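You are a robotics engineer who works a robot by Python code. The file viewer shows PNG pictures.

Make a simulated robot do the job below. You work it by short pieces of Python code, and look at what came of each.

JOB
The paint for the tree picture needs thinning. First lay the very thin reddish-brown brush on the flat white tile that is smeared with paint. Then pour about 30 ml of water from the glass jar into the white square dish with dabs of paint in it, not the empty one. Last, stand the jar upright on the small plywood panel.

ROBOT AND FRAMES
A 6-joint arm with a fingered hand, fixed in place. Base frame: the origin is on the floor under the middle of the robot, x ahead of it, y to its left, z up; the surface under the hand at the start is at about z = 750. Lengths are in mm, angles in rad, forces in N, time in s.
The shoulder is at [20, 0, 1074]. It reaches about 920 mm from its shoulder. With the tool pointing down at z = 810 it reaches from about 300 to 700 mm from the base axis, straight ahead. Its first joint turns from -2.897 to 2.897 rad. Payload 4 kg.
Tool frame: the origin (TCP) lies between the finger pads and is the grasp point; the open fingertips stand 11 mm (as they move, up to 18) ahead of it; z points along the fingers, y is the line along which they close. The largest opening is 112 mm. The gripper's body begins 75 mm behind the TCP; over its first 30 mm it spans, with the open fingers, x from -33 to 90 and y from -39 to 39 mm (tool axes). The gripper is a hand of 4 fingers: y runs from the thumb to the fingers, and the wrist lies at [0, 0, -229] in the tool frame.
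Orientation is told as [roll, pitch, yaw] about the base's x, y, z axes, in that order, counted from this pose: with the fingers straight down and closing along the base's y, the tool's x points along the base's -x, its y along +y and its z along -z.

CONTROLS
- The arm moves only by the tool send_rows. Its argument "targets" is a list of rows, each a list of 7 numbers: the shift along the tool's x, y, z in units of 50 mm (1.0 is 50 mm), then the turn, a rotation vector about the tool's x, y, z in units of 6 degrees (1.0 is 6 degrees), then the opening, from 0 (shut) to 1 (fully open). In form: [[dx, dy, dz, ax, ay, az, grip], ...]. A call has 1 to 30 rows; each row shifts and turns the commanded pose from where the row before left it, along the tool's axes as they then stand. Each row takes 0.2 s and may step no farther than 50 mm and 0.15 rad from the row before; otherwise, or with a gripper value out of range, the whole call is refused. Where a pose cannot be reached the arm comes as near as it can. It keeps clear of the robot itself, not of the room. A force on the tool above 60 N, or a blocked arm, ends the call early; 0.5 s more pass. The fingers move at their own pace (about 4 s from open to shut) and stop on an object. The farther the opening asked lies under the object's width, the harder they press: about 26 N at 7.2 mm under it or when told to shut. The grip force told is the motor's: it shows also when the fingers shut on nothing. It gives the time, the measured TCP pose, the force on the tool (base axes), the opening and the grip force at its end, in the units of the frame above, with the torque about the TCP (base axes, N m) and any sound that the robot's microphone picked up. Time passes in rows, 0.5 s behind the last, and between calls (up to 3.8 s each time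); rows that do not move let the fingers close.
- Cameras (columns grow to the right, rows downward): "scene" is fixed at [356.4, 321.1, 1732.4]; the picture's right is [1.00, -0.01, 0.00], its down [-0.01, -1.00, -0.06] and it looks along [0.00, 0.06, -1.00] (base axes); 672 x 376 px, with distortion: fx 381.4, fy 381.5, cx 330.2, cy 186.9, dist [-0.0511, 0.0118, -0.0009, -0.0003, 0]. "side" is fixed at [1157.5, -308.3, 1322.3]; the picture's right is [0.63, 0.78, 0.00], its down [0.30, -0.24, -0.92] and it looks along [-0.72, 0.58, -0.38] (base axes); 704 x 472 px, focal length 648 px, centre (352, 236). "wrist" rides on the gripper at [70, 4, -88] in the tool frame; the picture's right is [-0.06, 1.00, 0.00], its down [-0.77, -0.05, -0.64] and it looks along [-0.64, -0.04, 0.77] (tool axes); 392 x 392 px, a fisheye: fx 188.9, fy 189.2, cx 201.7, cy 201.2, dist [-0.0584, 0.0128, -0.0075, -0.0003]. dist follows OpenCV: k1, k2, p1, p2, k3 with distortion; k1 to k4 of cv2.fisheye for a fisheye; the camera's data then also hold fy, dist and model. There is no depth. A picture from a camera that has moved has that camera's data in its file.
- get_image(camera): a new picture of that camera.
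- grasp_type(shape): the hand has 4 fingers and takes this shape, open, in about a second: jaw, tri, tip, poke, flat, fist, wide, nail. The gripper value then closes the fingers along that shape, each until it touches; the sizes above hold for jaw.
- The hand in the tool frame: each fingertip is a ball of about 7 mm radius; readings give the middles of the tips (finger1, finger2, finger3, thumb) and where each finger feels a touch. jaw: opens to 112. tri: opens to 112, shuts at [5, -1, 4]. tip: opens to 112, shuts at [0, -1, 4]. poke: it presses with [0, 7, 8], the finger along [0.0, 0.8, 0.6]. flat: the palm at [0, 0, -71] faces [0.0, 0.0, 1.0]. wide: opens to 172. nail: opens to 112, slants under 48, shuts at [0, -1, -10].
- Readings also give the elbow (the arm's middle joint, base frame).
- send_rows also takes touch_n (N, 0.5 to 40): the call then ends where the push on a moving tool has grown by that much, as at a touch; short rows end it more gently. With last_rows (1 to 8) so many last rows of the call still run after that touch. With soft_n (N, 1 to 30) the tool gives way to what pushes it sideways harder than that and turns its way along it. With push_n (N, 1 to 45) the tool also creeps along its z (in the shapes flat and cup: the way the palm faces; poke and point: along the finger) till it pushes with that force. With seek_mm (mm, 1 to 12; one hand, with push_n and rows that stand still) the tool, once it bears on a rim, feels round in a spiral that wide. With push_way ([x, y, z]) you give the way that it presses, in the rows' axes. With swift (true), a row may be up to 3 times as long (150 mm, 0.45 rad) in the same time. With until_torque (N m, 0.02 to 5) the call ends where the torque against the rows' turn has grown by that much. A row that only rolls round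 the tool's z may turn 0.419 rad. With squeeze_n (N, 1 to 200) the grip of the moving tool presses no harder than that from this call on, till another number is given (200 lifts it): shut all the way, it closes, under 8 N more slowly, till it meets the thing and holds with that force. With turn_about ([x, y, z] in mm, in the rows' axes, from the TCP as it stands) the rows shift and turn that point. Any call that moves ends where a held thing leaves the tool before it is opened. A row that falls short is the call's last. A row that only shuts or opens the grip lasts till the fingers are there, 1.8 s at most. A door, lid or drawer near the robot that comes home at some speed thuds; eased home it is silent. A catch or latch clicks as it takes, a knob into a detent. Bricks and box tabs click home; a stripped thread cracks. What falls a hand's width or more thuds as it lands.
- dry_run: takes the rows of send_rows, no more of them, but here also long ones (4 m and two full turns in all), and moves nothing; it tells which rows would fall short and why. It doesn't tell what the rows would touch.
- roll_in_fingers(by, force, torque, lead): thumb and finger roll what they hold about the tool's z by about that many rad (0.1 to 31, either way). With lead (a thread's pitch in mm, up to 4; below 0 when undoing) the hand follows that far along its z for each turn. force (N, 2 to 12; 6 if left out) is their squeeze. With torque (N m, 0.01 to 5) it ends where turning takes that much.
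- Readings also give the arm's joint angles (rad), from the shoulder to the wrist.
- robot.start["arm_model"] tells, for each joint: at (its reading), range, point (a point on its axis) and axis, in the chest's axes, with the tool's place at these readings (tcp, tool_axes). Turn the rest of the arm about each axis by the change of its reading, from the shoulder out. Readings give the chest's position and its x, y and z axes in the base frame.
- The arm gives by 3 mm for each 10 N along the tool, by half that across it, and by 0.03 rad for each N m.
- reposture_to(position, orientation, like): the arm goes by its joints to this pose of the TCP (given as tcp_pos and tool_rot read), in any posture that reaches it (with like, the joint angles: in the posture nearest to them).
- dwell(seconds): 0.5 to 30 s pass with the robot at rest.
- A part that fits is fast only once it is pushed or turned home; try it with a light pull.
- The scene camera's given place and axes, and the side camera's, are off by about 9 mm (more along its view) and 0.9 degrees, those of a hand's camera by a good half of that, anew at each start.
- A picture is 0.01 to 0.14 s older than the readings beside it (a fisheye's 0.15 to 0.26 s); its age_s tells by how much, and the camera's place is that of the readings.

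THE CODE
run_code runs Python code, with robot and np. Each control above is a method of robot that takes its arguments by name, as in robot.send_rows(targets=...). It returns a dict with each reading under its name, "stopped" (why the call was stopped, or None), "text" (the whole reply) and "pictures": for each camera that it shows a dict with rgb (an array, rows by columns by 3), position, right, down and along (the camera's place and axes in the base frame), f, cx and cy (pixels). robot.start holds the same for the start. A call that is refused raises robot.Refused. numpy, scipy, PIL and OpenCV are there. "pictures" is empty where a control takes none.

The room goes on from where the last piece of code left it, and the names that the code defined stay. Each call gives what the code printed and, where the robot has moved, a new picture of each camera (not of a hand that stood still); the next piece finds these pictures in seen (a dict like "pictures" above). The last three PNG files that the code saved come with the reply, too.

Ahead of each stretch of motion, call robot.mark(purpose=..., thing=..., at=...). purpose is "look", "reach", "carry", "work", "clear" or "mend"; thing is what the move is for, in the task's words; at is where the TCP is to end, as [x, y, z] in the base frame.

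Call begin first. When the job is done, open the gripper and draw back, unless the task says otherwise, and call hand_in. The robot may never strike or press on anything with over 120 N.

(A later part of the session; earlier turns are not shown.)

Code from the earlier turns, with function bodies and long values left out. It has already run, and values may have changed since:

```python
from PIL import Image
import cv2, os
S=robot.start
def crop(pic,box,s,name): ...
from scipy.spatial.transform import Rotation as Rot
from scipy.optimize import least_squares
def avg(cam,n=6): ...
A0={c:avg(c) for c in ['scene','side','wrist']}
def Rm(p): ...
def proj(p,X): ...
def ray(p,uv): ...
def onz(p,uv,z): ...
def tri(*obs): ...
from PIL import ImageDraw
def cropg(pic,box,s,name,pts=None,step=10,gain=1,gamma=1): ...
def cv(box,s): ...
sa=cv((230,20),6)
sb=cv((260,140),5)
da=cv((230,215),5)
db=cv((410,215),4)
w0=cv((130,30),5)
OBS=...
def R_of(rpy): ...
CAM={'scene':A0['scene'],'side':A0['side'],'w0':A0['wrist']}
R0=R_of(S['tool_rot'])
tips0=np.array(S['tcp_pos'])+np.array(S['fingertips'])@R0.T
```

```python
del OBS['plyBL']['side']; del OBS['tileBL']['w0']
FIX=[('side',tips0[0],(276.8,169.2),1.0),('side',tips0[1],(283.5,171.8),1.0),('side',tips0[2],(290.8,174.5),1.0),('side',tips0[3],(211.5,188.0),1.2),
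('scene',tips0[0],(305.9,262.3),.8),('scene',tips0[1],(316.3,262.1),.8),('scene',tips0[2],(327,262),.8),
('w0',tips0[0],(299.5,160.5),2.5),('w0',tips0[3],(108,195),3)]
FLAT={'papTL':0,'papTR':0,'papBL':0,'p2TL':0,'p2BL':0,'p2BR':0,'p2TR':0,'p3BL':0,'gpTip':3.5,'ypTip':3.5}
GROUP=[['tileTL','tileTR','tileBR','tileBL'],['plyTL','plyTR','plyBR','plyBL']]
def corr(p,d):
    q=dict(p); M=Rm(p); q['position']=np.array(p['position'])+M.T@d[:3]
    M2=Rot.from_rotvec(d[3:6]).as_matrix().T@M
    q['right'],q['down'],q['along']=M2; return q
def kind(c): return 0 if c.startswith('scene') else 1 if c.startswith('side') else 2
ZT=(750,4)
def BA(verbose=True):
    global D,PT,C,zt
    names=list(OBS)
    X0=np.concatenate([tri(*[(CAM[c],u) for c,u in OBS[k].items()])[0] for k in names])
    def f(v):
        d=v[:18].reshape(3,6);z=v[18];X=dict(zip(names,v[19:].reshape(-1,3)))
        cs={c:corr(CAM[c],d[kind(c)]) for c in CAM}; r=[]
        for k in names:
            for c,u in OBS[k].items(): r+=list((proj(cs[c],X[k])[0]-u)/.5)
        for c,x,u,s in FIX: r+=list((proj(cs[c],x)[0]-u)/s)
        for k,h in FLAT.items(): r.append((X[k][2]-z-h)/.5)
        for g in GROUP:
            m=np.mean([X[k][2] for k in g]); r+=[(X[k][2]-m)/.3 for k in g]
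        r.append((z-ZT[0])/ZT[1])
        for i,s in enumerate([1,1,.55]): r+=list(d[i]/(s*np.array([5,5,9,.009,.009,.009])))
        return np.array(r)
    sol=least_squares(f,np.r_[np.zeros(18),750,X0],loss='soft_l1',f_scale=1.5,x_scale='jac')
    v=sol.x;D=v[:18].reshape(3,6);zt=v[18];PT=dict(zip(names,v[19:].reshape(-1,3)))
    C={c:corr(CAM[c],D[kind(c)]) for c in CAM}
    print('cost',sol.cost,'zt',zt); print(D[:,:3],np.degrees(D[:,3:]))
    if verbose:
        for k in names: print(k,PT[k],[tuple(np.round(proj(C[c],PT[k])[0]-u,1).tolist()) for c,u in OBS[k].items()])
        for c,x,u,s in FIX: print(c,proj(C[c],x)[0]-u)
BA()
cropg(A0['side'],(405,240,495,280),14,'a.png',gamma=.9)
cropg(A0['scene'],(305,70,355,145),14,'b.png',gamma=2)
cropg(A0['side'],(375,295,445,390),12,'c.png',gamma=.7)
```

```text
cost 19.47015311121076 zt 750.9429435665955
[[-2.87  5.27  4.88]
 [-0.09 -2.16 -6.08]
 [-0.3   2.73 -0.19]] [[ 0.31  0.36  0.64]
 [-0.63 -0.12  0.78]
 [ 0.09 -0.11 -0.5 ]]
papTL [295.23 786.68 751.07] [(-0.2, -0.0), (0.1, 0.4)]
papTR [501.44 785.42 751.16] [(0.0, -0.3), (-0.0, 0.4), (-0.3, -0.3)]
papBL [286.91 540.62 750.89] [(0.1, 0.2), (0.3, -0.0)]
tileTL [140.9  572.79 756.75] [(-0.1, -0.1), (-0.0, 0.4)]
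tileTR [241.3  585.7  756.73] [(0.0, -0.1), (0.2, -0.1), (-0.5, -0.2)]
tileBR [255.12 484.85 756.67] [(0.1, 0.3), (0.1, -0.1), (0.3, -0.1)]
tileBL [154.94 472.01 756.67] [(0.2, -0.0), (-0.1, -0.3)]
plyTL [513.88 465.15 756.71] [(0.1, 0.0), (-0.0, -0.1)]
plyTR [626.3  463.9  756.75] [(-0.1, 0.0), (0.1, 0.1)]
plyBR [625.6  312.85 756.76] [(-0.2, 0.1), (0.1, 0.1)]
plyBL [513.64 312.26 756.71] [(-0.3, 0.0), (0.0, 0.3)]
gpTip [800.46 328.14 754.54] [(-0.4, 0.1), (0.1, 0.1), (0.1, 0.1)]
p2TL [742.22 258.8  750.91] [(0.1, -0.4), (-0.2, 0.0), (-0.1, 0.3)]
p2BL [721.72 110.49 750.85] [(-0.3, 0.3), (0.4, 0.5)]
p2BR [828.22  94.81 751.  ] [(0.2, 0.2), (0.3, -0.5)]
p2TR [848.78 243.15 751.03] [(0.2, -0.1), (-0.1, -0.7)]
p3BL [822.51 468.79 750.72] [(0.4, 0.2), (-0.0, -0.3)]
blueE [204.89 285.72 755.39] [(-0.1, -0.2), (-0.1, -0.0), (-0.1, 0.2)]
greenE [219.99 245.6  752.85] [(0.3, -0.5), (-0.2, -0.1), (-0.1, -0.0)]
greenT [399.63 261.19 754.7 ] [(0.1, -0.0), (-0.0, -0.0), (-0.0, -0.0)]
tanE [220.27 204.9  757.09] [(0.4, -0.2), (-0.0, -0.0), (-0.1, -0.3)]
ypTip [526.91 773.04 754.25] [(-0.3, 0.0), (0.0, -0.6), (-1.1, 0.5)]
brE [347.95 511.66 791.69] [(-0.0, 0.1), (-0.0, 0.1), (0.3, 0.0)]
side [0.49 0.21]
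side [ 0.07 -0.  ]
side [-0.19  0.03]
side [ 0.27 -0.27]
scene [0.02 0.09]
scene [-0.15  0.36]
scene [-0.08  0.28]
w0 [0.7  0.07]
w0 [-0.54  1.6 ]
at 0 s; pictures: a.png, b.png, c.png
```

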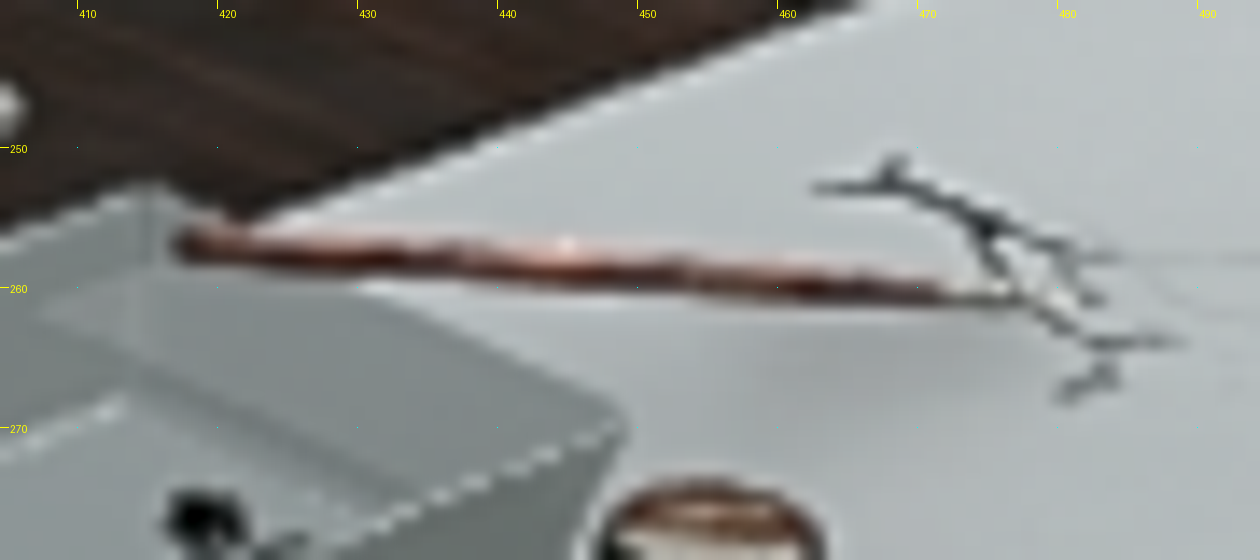

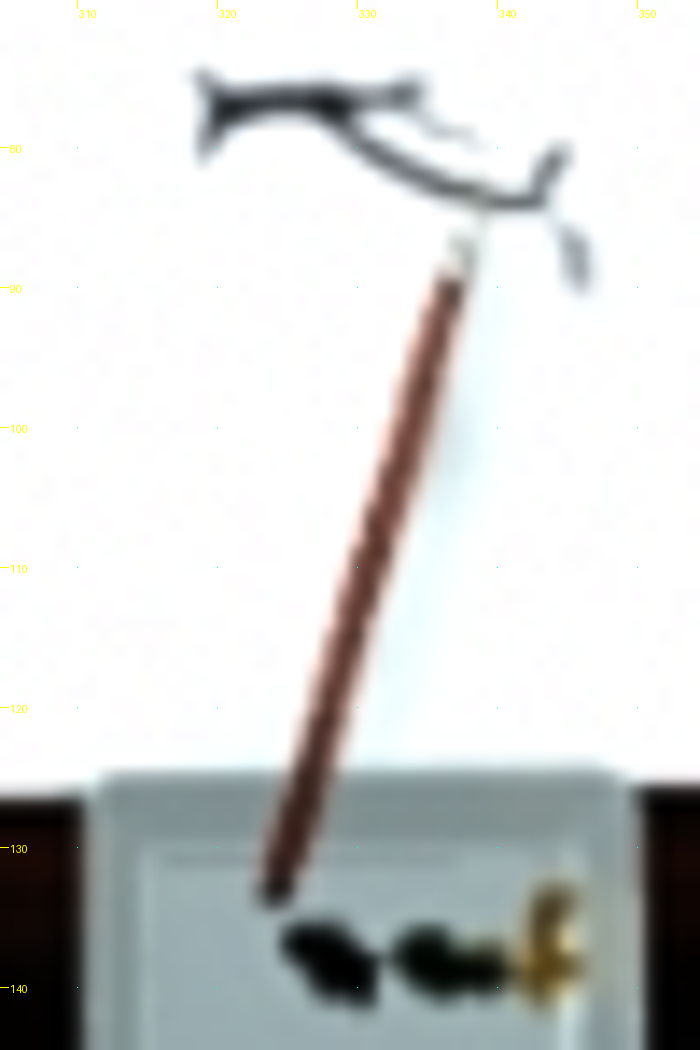

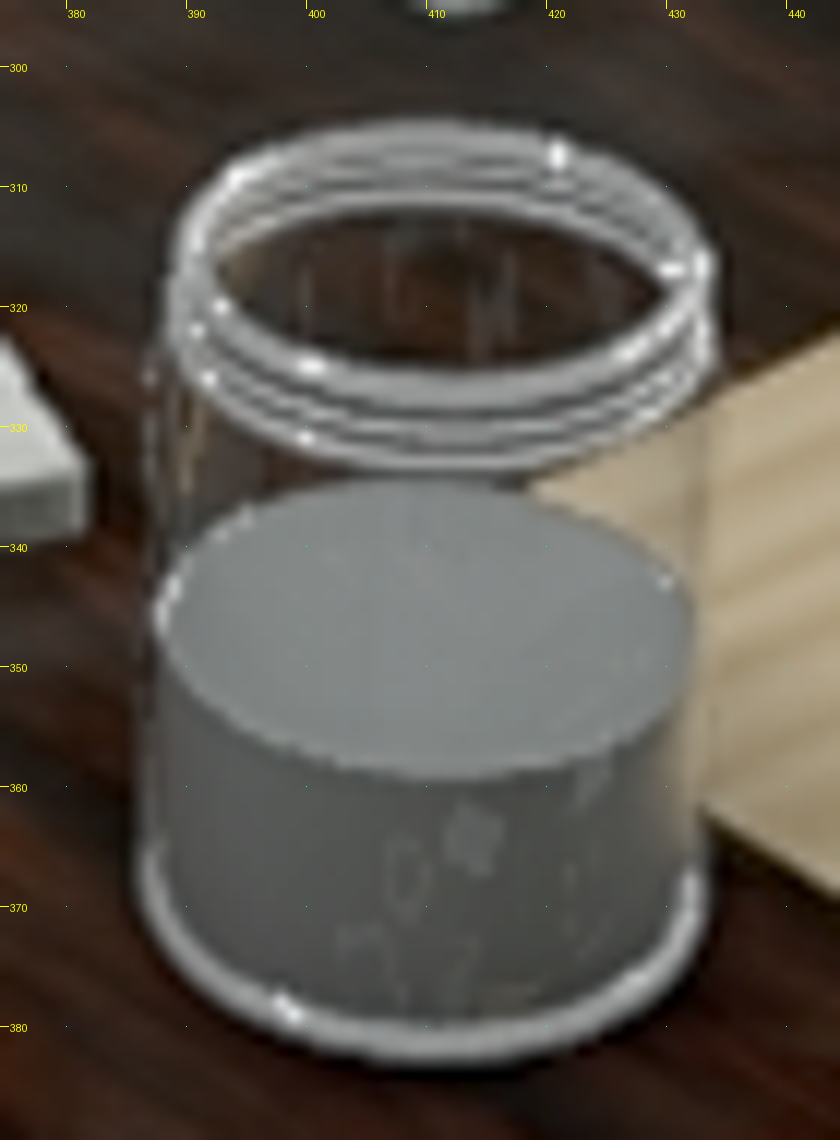

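```python
e1=cv((405,240),14); e2=cv((305,70),14); e3=cv((375,295),12)
bE=tri((C['scene'],e2(273,905)),(C['side'],e1(175,245))); bF=tri((C['scene'],e2(453,273)),(C['side'],e1(946,293))); bT=tri((C['scene'],e2(480,188)),(C['side'],e1(1040,300)))
print(bE,bF,bT)
for n,a,b in [('TL',sa(486,632),da(928,191)),('TR',sa(725,630),da(1101,274)),('BR',sa(729,869),da(912,349)),('BL',sa(489,873),da(741,262))]:
    print(n,tri((C['scene'],a),(C['side'],b)))
print('pot',tri((C['scene'],sa(798,675)),(C['side'],da(1129,314))))
print('redpot',tri((C['scene'],sa(1278,746)),(C['side'],db(499,446))))
print('rim',tri((C['scene'],sb(812,440)),(C['side'],e3(447,258)),(C['w0'],w0(650,987))))
print('water',tri((C['scene'],sb(787,436)),(C['side'],e3(428,627))))
def circ(c,r,n=40):
    t=np.linspace(0,2*np.pi,n,endpoint=False); return np.c_[c[0]+r*np.cos(t),c[1]+r*np.sin(t),np.full(n,c[2])]
```

```text
(array([347.56, 511.27, 791.34]), [array([ 0., -0.]), array([-0.,  0.])]) (array([382.91, 636.04, 758.12]), [array([-0.1,  0.1]), array([ 0.2, -0.1])]) (array([387.84, 652.93, 753.76]), [array([-0.4,  0.4]), array([ 0.7, -0.2])])
TL (array([314.37, 538.3 , 781.  ]), [array([ 0.1, -0.2]), array([-0.3,  0. ])])
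TR (array([413.47, 535.64, 781.35]), [array([-0.3,  0.4]), array([ 0.6, -0.1])])
BR (array([412.82, 435.01, 782.73]), [array([-0.1,  0.2]), array([ 0.3, -0. ])])
BL (array([314.1 , 436.98, 781.08]), [array([ 0.3, -0.3]), array([-0.6,  0. ])])
pot (array([444.08, 516.4 , 782.06]), [array([-0.1,  0.1]), array([ 0.2, -0. ])])
redpot (array([644.97, 482.29, 782.26]), [array([-0.2,  0.2]), array([ 0.3, -0.1])])
rim (array([569.74, 277.78, 843.64]), [array([-0.1, -0.3]), array([-0.7,  0.6]), array([0.2, 0.5])])
water (array([570.3, 277.1, 792.3]), [array([-0.,  0.]), array([ 0., -0.])])
at 0 s; pictures: none, as the robot has not moved
```

```python
J=np.array([570.2,277.5])
pts=np.r_[circ([*J,844],33),circ([*J,792.3],33.7),circ([*J,752],36.5),circ([*J,825],36.5,20)]
cropg(A0['side'],(375,295,445,390),12,'a.png',gamma=.6,pts=proj(C['side'],pts))
cropg(A0['scene'],(390,205,445,250),16,'b.png',pts=proj(C['scene'],pts))
cropg(A0['side'],(380,300,440,350),20,'c.png',gamma=.5)
```

```text
at 0 s; pictures: a.png, b.png, c.png
```

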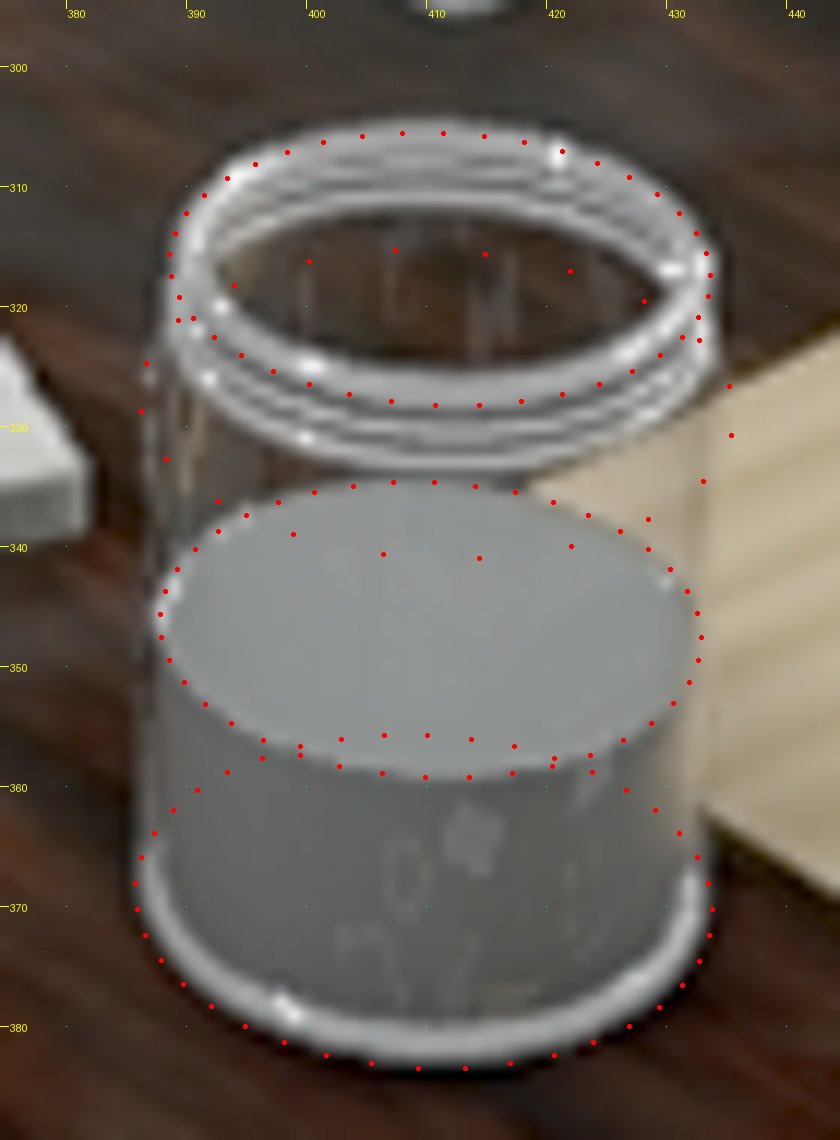

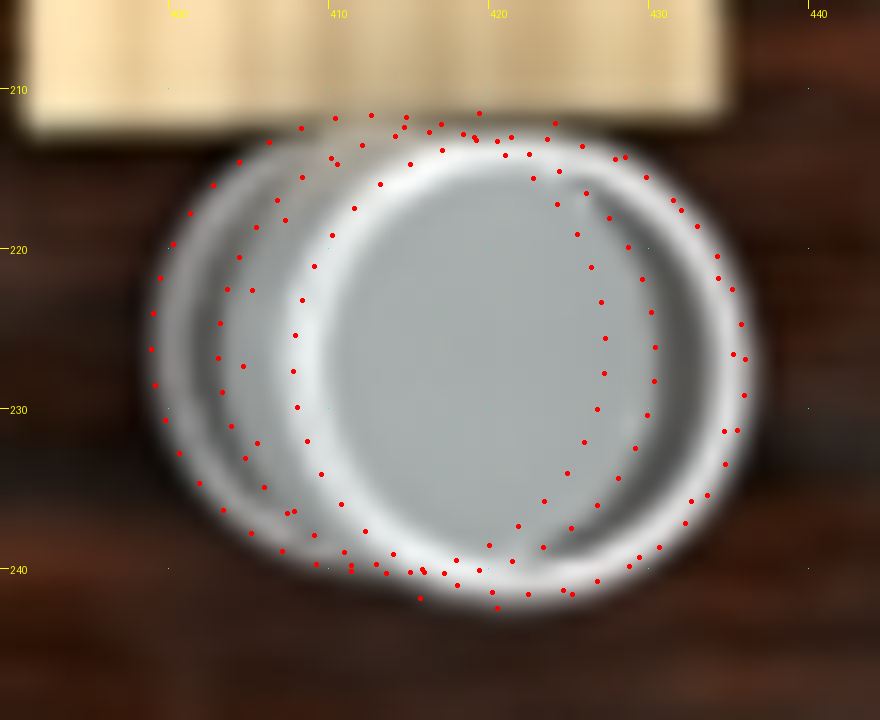

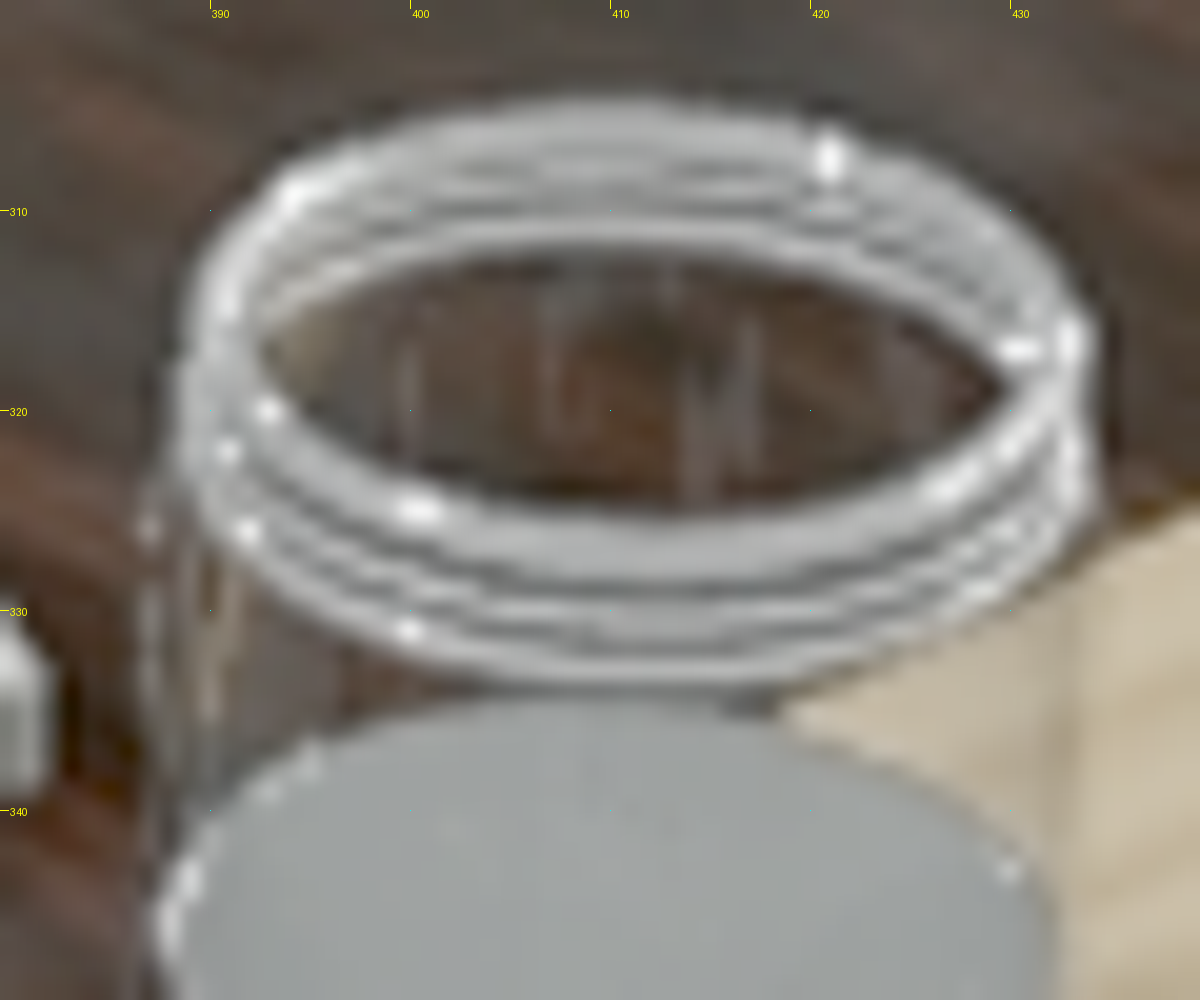

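```python
from scipy.spatial.transform import Slerp
from scipy.interpolate import CubicSpline
cur={'p':np.array(S['tcp_pos'],float),'R':R_of(S['tool_rot']),'g':1.0}
def rows_from(poses,start=None):
    s=start or cur; p,R=s['p'],s['R']; rows=[]
    for q,Q,g in poses:
        rows.append([*(R.T@(q-p)/50),*(Rot.from_matrix(R.T@Q).as_rotvec()/np.radians(6)),float(np.clip(g,0,1))]); p,R=q,Q
    return [[float(x) for x in r] for r in rows]
def timed(fn,v=40,w=.12,ramp=3):
    # fn(s)->(p,R,g), s in 0..1 ; resample with soft start and stop
    ss=np.linspace(0,1,401);Q=[fn(s) for s in ss]
    c=np.r_[0,np.cumsum([max(np.linalg.norm(b[0]-a[0])/v,Rot.from_matrix(a[1].T@b[1]).magnitude()/w,1e-9) for a,b in zip(Q,Q[1:])])]
    n=1
    while True:
        k=np.arange(n); sp=np.minimum(1,np.minimum(k+1,n-k)/(ramp+1))
        if sp.sum()>=c[-1]: break
        n+=1
    return [fn(s) for s in np.interp(np.cumsum(sp)/sp.sum()*c[-1],c,ss)]
def bez(pts,s):
    pts=[np.array(p,float) for p in pts]
    while len(pts)>1: pts=[a*(1-s)+b*s for a,b in zip(pts,pts[1:])]
    return pts[0]
def path(p,R=None,g=None,via=(),start=None,**k):
    s0=start or cur; R=s0['R'] if R is None else R; g=s0['g'] if g is None else g
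    sl=Slerp([0,1],Rot.from_matrix([s0['R'],R])); p0=s0['p'].copy(); g0=s0['g']
    return timed(lambda s:(bez([p0,*via,p],s),sl(s).as_matrix(),g0+(g-g0)*min(1,s*1.3)),**k)
def last(poses): return {'p':poses[-1][0],'R':poses[-1][1],'g':poses[-1][2]}
def run(poses,quiet=False,**k):
    global r
    for i in range(0,len(poses),30):
        ch=poses[i:i+30]; r=robot.send_rows(targets=rows_from(ch),**k); cur.update(last(ch))
        if r['stopped']:
            cur['p']=np.array(r['tcp_pos'],float);cur['R']=R_of(r['tool_rot']); print('STOPPED',r['stopped']); break
    if not quiet:
        print(r['text']); print('cmd',cur['p'],'err',np.array(r['tcp_pos'])-cur['p'],np.degrees(Rot.from_matrix(R_of(r['tool_rot'])@cur['R'].T).as_rotvec()))
    return r
AM=S['arm_model']; CH=np.array(S['chest position'])
def fk(q):
    T=np.eye(4)
    for i in range(7):
        a=np.array(AM['axis'][i]); 
        if not a.any(): continue
        M=Rot.from_rotvec(a/np.linalg.norm(a)*(q[i]-AM['at'][i])).as_matrix(); p=np.array(AM['point'][i])
        U=np.eye(4);U[:3,:3]=M;U[:3,3]=p-M@p;T=T@U
    return T[:3,:3]@AM['tcp']+T[:3,3]+CH, T[:3,:3]@np.array(AM['tool_axes']).T
def ik(p,R,q0):
    idx=[0,1,3,4,5,6]; rg=np.array(AM['range'])[idx]; q0=np.array(q0,float)
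    def f(x):
        q=q0.copy();q[idx]=x;a,B=fk(q); return np.r_[a-p,200*Rot.from_matrix(B@R.T).as_rotvec(),2*(x-q0[idx])]
    s=least_squares(f,np.clip(q0[idx],rg[:,0]+1e-4,rg[:,1]-1e-4),bounds=(rg[:,0],rg[:,1])); q=q0.copy();q[idx]=s.x; return q,np.linalg.norm(s.fun[:6])
E,T_=bE[0],bT[0]; ub=(bF[0]-E)/np.linalg.norm(bF[0]-E); G=E+ub*71; yawb=np.arctan2(ub[1],ub[0]); print(G,np.degrees(yawb))
robot.mark(purpose='reach',thing='very thin reddish-brown brush',at=[float(x) for x in G+[0,0,4]])
r=robot.grasp_type(shape='tip'); print(r['text'])
for yw in [yawb-np.pi,yawb]:
    ps=path(G+[0,0,60],R_of([0,0,yw]),.25,via=[G+[-5,-30,190]])
    print(len(ps),robot.dry_run(targets=rows_from(ps))['text'])
    q=S['joint angles']
    for a,B,g in ps: q,e=ik(a,B,q)
    print(q,e,ik(G+[0,0,4],B,q))
```

```text
[366.31 577.45 773.72] 74.18179202460354
clock: 0.9
tcp_pos: [330.1, 163.5, 1025.2]
tool_rot: [0.001, 0.0, 0.001]
contact_force: [-0.6, 0.6, -0.4]
wrist_torque: [-0.01, 0.0, -0.02]
finger_gap: 112.0
grip_force: 0.1
shape: tip
fingertips: [[18.5, 84.8, -9.1], [0.5, 62.1, 4.8], [-19.1, 84.3, -8.6], [0.0, -64.4, 2.5]]
joint angles: [-0.489, 0.208, 0.0, 2.178, 0.0, 0.756, -1.082]
elbow: [121.3, 55.0, 1448.1]
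chest position: [0.6, -0.0, 1073.5]
chest axes: [[1.0, 0.0, 0.0], [0.0, 1.0, 0.0], [0.0, 0.0, 1.0]]
19 every row is in reach
fingertips at the last pose, as now bent (base frame): [[452.0, 574.0, 841.0], [426.0, 561.0, 827.0], [442.0, 537.0, 841.0], [305.0, 596.0, 829.0]]
[-1.03  1.27  0.    0.72 -0.    1.15  1.31] 0.0017525320803239365 (array([-1.03,  1.37,  0.  ,  0.68, -0.  ,  1.09,  1.31]), np.float64(0.003159305149077903))
17 every row is in reach
fingertips at the last pose, as now bent (base frame): [[280.0, 583.0, 841.0], [307.0, 596.0, 827.0], [291.0, 620.0, 841.0], [428.0, 561.0, 829.0]]
[-1.03  1.27  0.    0.72 -0.    1.15 -1.83] 0.002092411811136666 (array([-1.03,  1.38,  0.  ,  0.67, -0.  ,  1.09, -1.83]), np.float64(0.0031944018141452026))
at 1 s; pictures: scene, wrist, side
```

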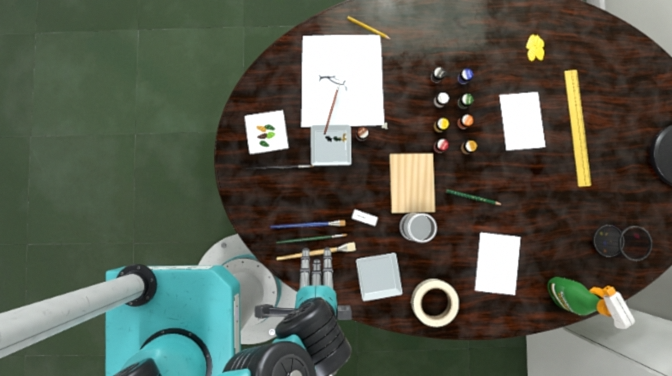

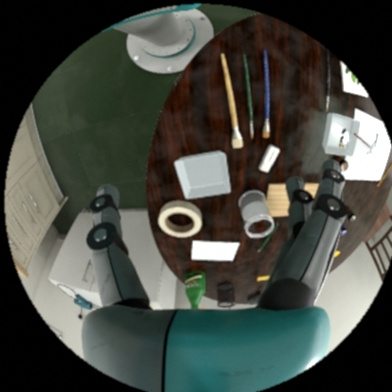

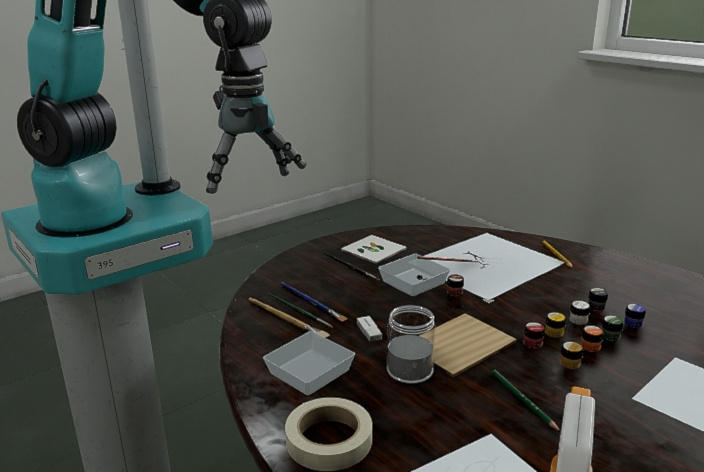

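```python
G=E+ub*73
Rb0=R_of([0,0,yawb-np.pi])
Rb=Rb0@Rot.from_rotvec([-np.radians(10),0,0]).as_matrix()
print('y',Rb[:,1],'z',Rb[:,2]); assert Rb[2,1]>0
pre=G-Rb[:,2]*50
robot.mark(purpose='reach',thing='very thin reddish-brown brush',at=[float(x) for x in G-Rb[:,2]*5])
ps=path(pre,Rb,.25,via=[G-Rb[:,2]*190+[0,-20,0]])
print(robot.dry_run(targets=rows_from(ps))['text'])
run(ps)
A1={c:avg(c,4) for c in ['scene','side','wrist']}; r1=robot.get_image(camera='wrist'); print(r1['text'])
def tipsw(r): return np.array(r['tcp_pos'])+np.array(r['fingertips'])@R_of(r['tool_rot']).T
R1=r
pp=np.r_[[E,G,bF[0]],tipsw(r),[PT[k] for k in PT]]
cropg(A1['wrist'],(0,0,392,392),3,'a.png',pts=proj(corr(A1['wrist'],D[2]),pp),step=20)
cropg(A1['side'],(390,170,510,300),9,'b.png',pts=proj(C['side'],pp))
```

```text
y [ 0.95 -0.27  0.17] z [ 0.17 -0.05 -0.98]
every row is in reach
fingertips at the last pose, as now bent (base frame): [[442.0, 579.0, 844.0], [418.0, 566.0, 827.0], [431.0, 542.0, 844.0], [298.0, 600.0, 807.0]]
clock: 5.3
tcp_pos: [357.2, 581.4, 820.2]
tool_rot: [0.173, -0.002, -1.851]
contact_force: [0.4, 0.0, 0.3]
wrist_torque: [-0.02, 0.02, -0.01]
finger_gap: 27.0
grip_force: 0.0
shape: tip
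fingertips: [[19.2, 82.8, -6.8], [0.2, 19.8, 4.1], [-19.3, 83.2, -7.3], [-0.1, -21.1, 3.6]]
joint angles: [-1.141, 1.286, 0.0, 0.759, 0.346, 1.047, 1.117]
elbow: [180.1, 348.9, 1150.0]
joints allow a turn about the tool's z of: [1.92, -4.014]
chest position: [0.6, -0.0, 1073.5]
chest axes: [[1.0, 0.0, 0.0], [0.0, 1.0, 0.0], [0.0, 0.0, 1.0]]
cmd [358.49 581.68 822.47] err [-1.29 -0.28 -2.27] [-0.09  0.12 -0.24]
taken
at 5 s; pictures: scene, wrist, side, a.png, b.png
```

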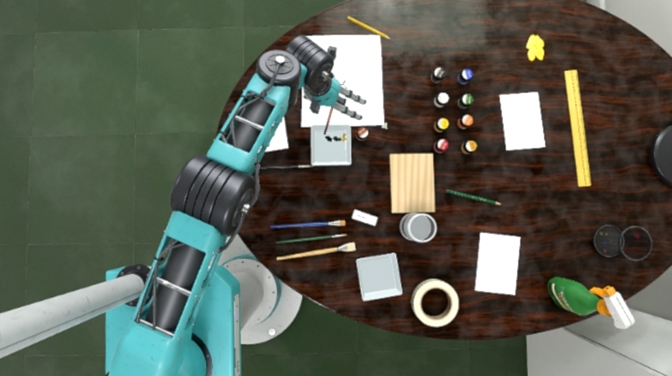

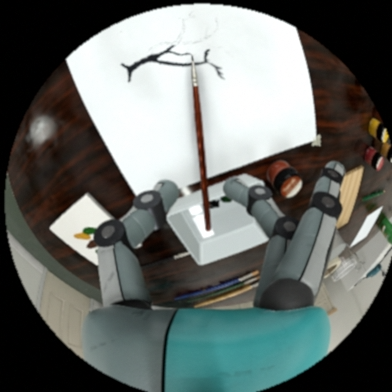

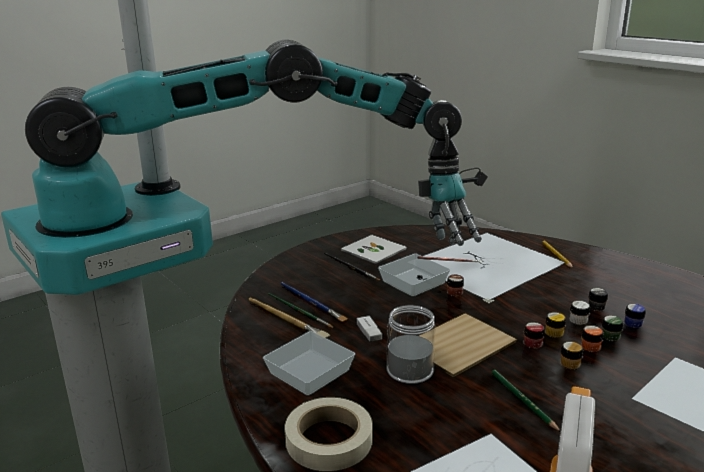

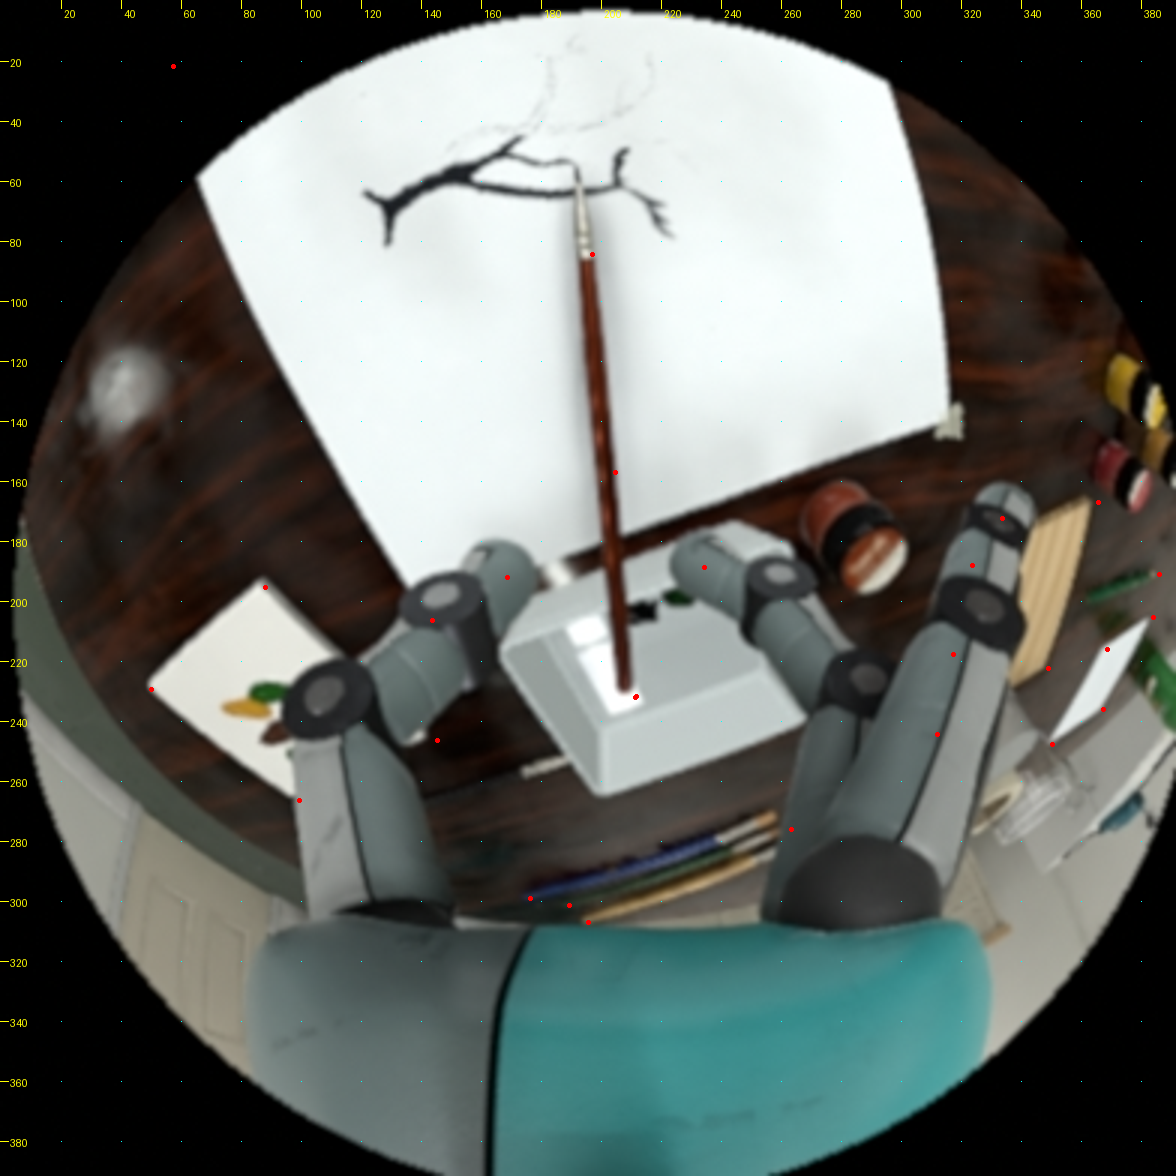

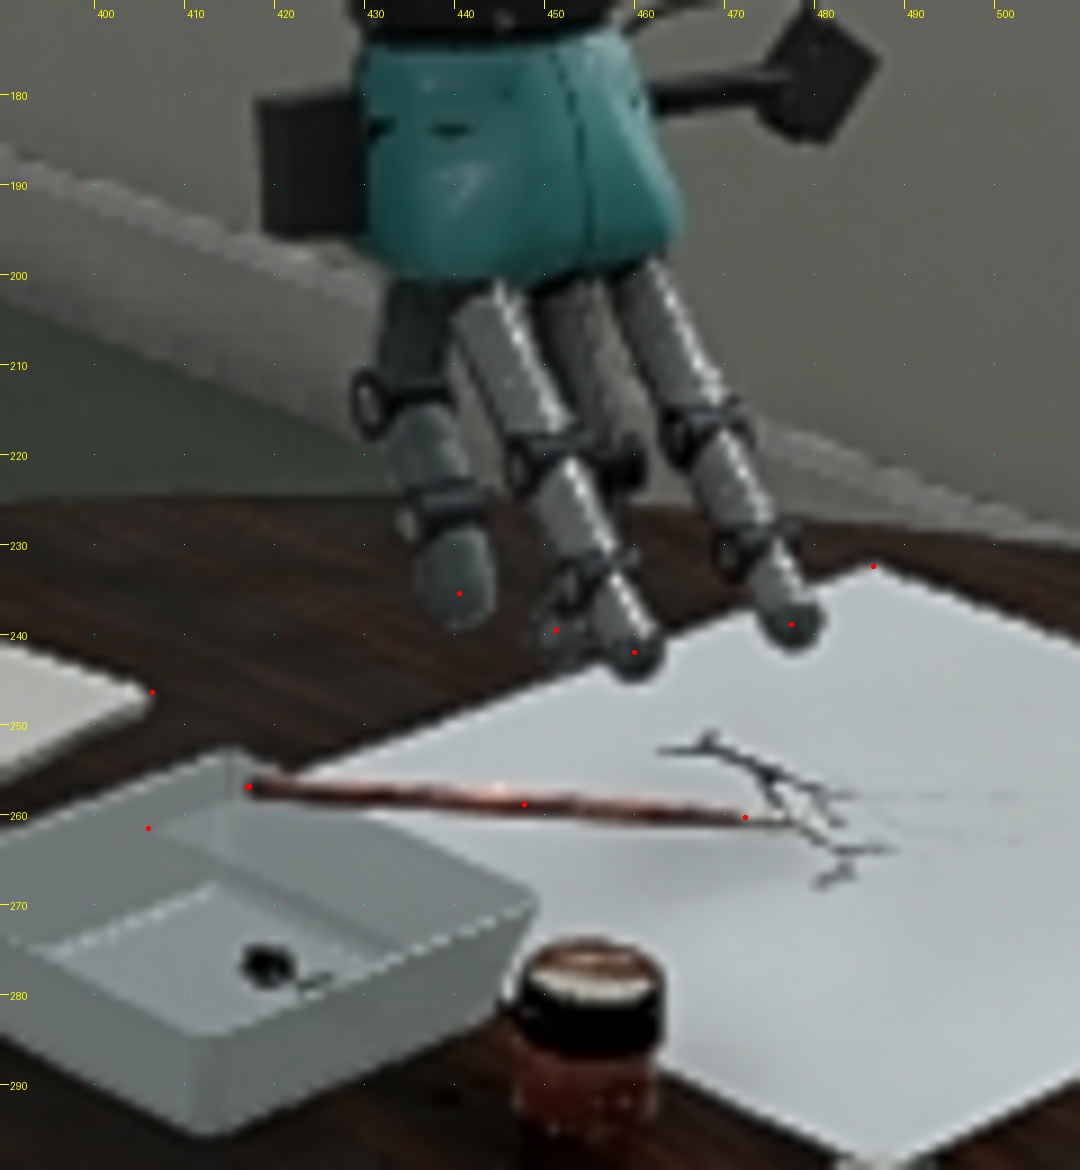

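```python
w1=cv((0,0),3); f1=cv((390,170),9)
CAM['w1']=A1['wrist']
OBS['brE']['w1']=w1(625,691)
OBS['brF']={'scene':e2(453,273),'side':e1(946,293),'w1':w1(586,260)}
OBS['tileTL']['w1']=w1(146,685);OBS['tileTR']['w1']=w1(261,577);OBS['plyTR']['w1']=w1(1091,497)
OBS['blueE']['w1']=w1(527,893);OBS['tanE']['w1']=w1(584,918)
OBS['treeA']={'scene':e2(566,148),'side':e1(1186,342),'w1':w1(626,149)}
OBS['treeB']={'scene':e2(203,160),'side':e1(812,187),'w1':w1(387,247)}
OBS['pot']={'scene':sa(798,675),'side':da(1129,314),'w1':w1(874,560)}
t1=tipsw(R1)
FIX+=[('side',t1[0],f1(794,620),.6),('side',t1[2],f1(634,652),.6),('side',t1[3],f1(458,594),.7),('w1',t1[1],w1(700,564),1.2),('w1',t1[3],w1(502,573),1.2)]
BA()
E=PT['brE'];ub=(PT['brF']-E)/np.linalg.norm(PT['brF']-E);print(E,ub,E+73*ub, onz(C['w1'],w1(576,165),752))
```

```text
cost 33.180154721173615 zt 749.883924981827
[[-2.49  4.78  2.84]
 [ 2.79 -1.78 -7.86]
 [ 0.54  3.48 -1.99]] [[ 0.34  0.26  0.42]
 [-0.63 -0.26  0.64]
 [ 0.15 -0.09 -0.76]]
papTL [292.4  789.03 750.  ] [(-0.2, -0.1), (0.1, 0.3)]
papTR [499.25 788.48 750.08] [(0.0, -0.3), (-0.1, 0.4), (-0.3, -0.3)]
papBL [284.86 542.16 749.85] [(0.1, 0.1), (0.2, -0.0)]
tileTL [137.04 574.22 755.17] [(-0.5, -0.2), (-0.3, 0.2), (0.5, -0.6)]
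tileTR [239.41 588.25 754.95] [(0.2, -0.4), (0.6, -0.0), (-0.6, -0.0), (-0.2, 0.6)]
tileBR [253.1  486.38 755.02] [(0.0, 0.2), (0.2, -0.1), (0.1, -0.1)]
tileBL [152.63 472.88 755.  ] [(0.2, -0.0), (-0.1, -0.3)]
plyTL [512.69 467.48 754.77] [(-0.0, -0.1), (-0.0, 0.1)]
plyTR [624.96 467.34 754.66] [(-0.5, -0.3), (0.1, 0.1), (0.7, 0.4)]
plyBR [625.25 315.04 754.81] [(-0.4, 0.0), (0.1, 0.3)]
plyBL [513.77 314.   754.75] [(-0.1, -0.1), (-0.1, 0.1)]
gpTip [800.9  330.62 753.47] [(-0.3, 0.1), (0.1, 0.1), (0.1, -0.0)]
p2TL [742.81 260.79 749.84] [(0.2, -0.3), (-0.2, -0.0), (-0.1, 0.1)]
p2BL [722.76 112.09 749.82] [(-0.2, 0.3), (0.4, 0.3)]
p2BR [829.38  96.83 749.96] [(0.2, 0.2), (0.4, -0.8)]
p2TR [849.41 245.66 749.98] [(0.2, -0.0), (-0.1, -0.9)]
p3BL [822.46 471.89 749.64] [(0.5, 0.1), (-0.1, -0.3)]
blueE [203.62 286.25 753.21] [(0.0, -0.4), (-0.0, 0.2), (-0.3, 0.4), (-0.4, 0.5)]
greenE [218.56 246.04 750.99] [(0.2, -0.7), (-0.3, -0.1), (-0.2, 0.0)]
greenT [399.23 262.11 753.35] [(0.1, -0.0), (0.1, -0.1), (-0.1, -0.1)]
tanE [218.8 205.2 754.7] [(0.2, -0.4), (-0.1, 0.2), (-0.1, -0.2), (0.1, 0.3)]
ypTip [524.86 776.13 753.18] [(-0.2, -0.0), (0.0, -0.6), (-1.1, 0.6)]
brE [345.91 513.43 790.62] [(-0.2, 0.0), (-0.1, -0.0), (0.2, -0.2), (0.2, -0.1)]
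brF [381.47 635.64 758.27] [(0.1, 0.9), (-0.4, -0.2), (-0.0, -0.3)]
treeA [404.2  664.18 749.37] [(0.4, 0.2), (-0.0, -0.1), (-0.1, -0.0)]
treeB [334.1  662.14 750.71] [(-0.3, 0.4), (0.3, -0.1), (-0.0, -0.0)]
pot [442.22 518.34 780.57] [(-0.3, 0.1), (-0.0, 0.0), (0.1, -0.1)]
side [ 0.64 -0.11]
side [ 0.18 -0.31]
side [-0.12 -0.27]
side [ 0.4  -0.78]
scene [0.22 0.25]
scene [0.01 0.57]
scene [0.06 0.53]
w0 [-1.67 -0.07]
w0 [-0.36  0.33]
side [-0.29  0.51]
side [0.02 0.12]
side [ 0.34 -0.12]
w1 [-0.33  0.36]
w1 [1.18 0.6 ]
[345.91 513.43 790.62] [ 0.27  0.93 -0.25] [365.68 581.36 772.63] [389.21 663.23 752.  ]
at 5 s; pictures: none, as the robot has not moved
```

```python
G=E+75*ub
cur['p']=np.array(R1['tcp_pos'],float)
gp=G-Rb@np.array([0,-.7,4.8])
robot.mark(purpose='reach',thing='very thin reddish-brown brush',at=[float(x) for x in gp])
run(path(gp,Rb,.2,v=14,ramp=2),quiet=True); print(r['tcp_pos'],gp,r['contact_force'],r['fingertips'])
if not r['stopped']:
    run([(gp,Rb,0.)]*2,squeeze_n=8)
A2={c:avg(c,3) for c in ['side','wrist']}; R2=r
pp=np.r_[[E,G,PT['brF']],tipsw(r)]
cropg(A2['wrist'],(100,0,300,320),4,'a.png',pts=proj(corr(A2['wrist'],D[2]),pp),step=20)
cropg(A2['side'],(390,200,510,300),9,'b.png',pts=proj(C['side'],pp))
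```

```text
[368.2, 583.5, 776.9] [366.08 583.26 776.99] [0.4, 0.8, 0.0] [[19.0, 86.3, -9.6], [-0.1, 17.9, 4.7], [-19.0, 87.2, -10.4], [-1.0, -19.4, 3.6]]
clock: 8.8
tcp_pos: [368.0, 583.6, 776.9]
tool_rot: [0.173, -0.002, -1.849]
contact_force: [-0.1, -0.6, -0.5]
mean force: [-0.26, -0.09, 0.27]
wrist_torque: [0.0, 0.01, 0.01]
finger_gap: 3.1
grip_force: 8.2
shape: tip
fingertips: [[19.4, 76.7, -2.7], [0.5, 5.9, 4.3], [-18.8, 77.3, -3.8], [-0.8, -9.1, 2.2]]
touch: [-, [-0.6, 2.4, 5.1], -, [0.5, -2.9, 4.6]]
joint angles: [-1.129, 1.4, 0.0, 0.642, 0.346, 1.047, 1.103]
elbow: [187.8, 352.3, 1103.8]
joints allow a turn about the tool's z of: [1.92, -4.014]
chest position: [0.6, -0.0, 1073.5]
chest axes: [[1.0, 0.0, 0.0], [0.0, 1.0, 0.0], [0.0, 0.0, 1.0]]
cmd [366.08 583.26 776.99] err [ 1.92  0.34 -0.09] [-0.09  0.12 -0.12]
at 9 s; pictures: scene, wrist, side, a.png, b.png
```

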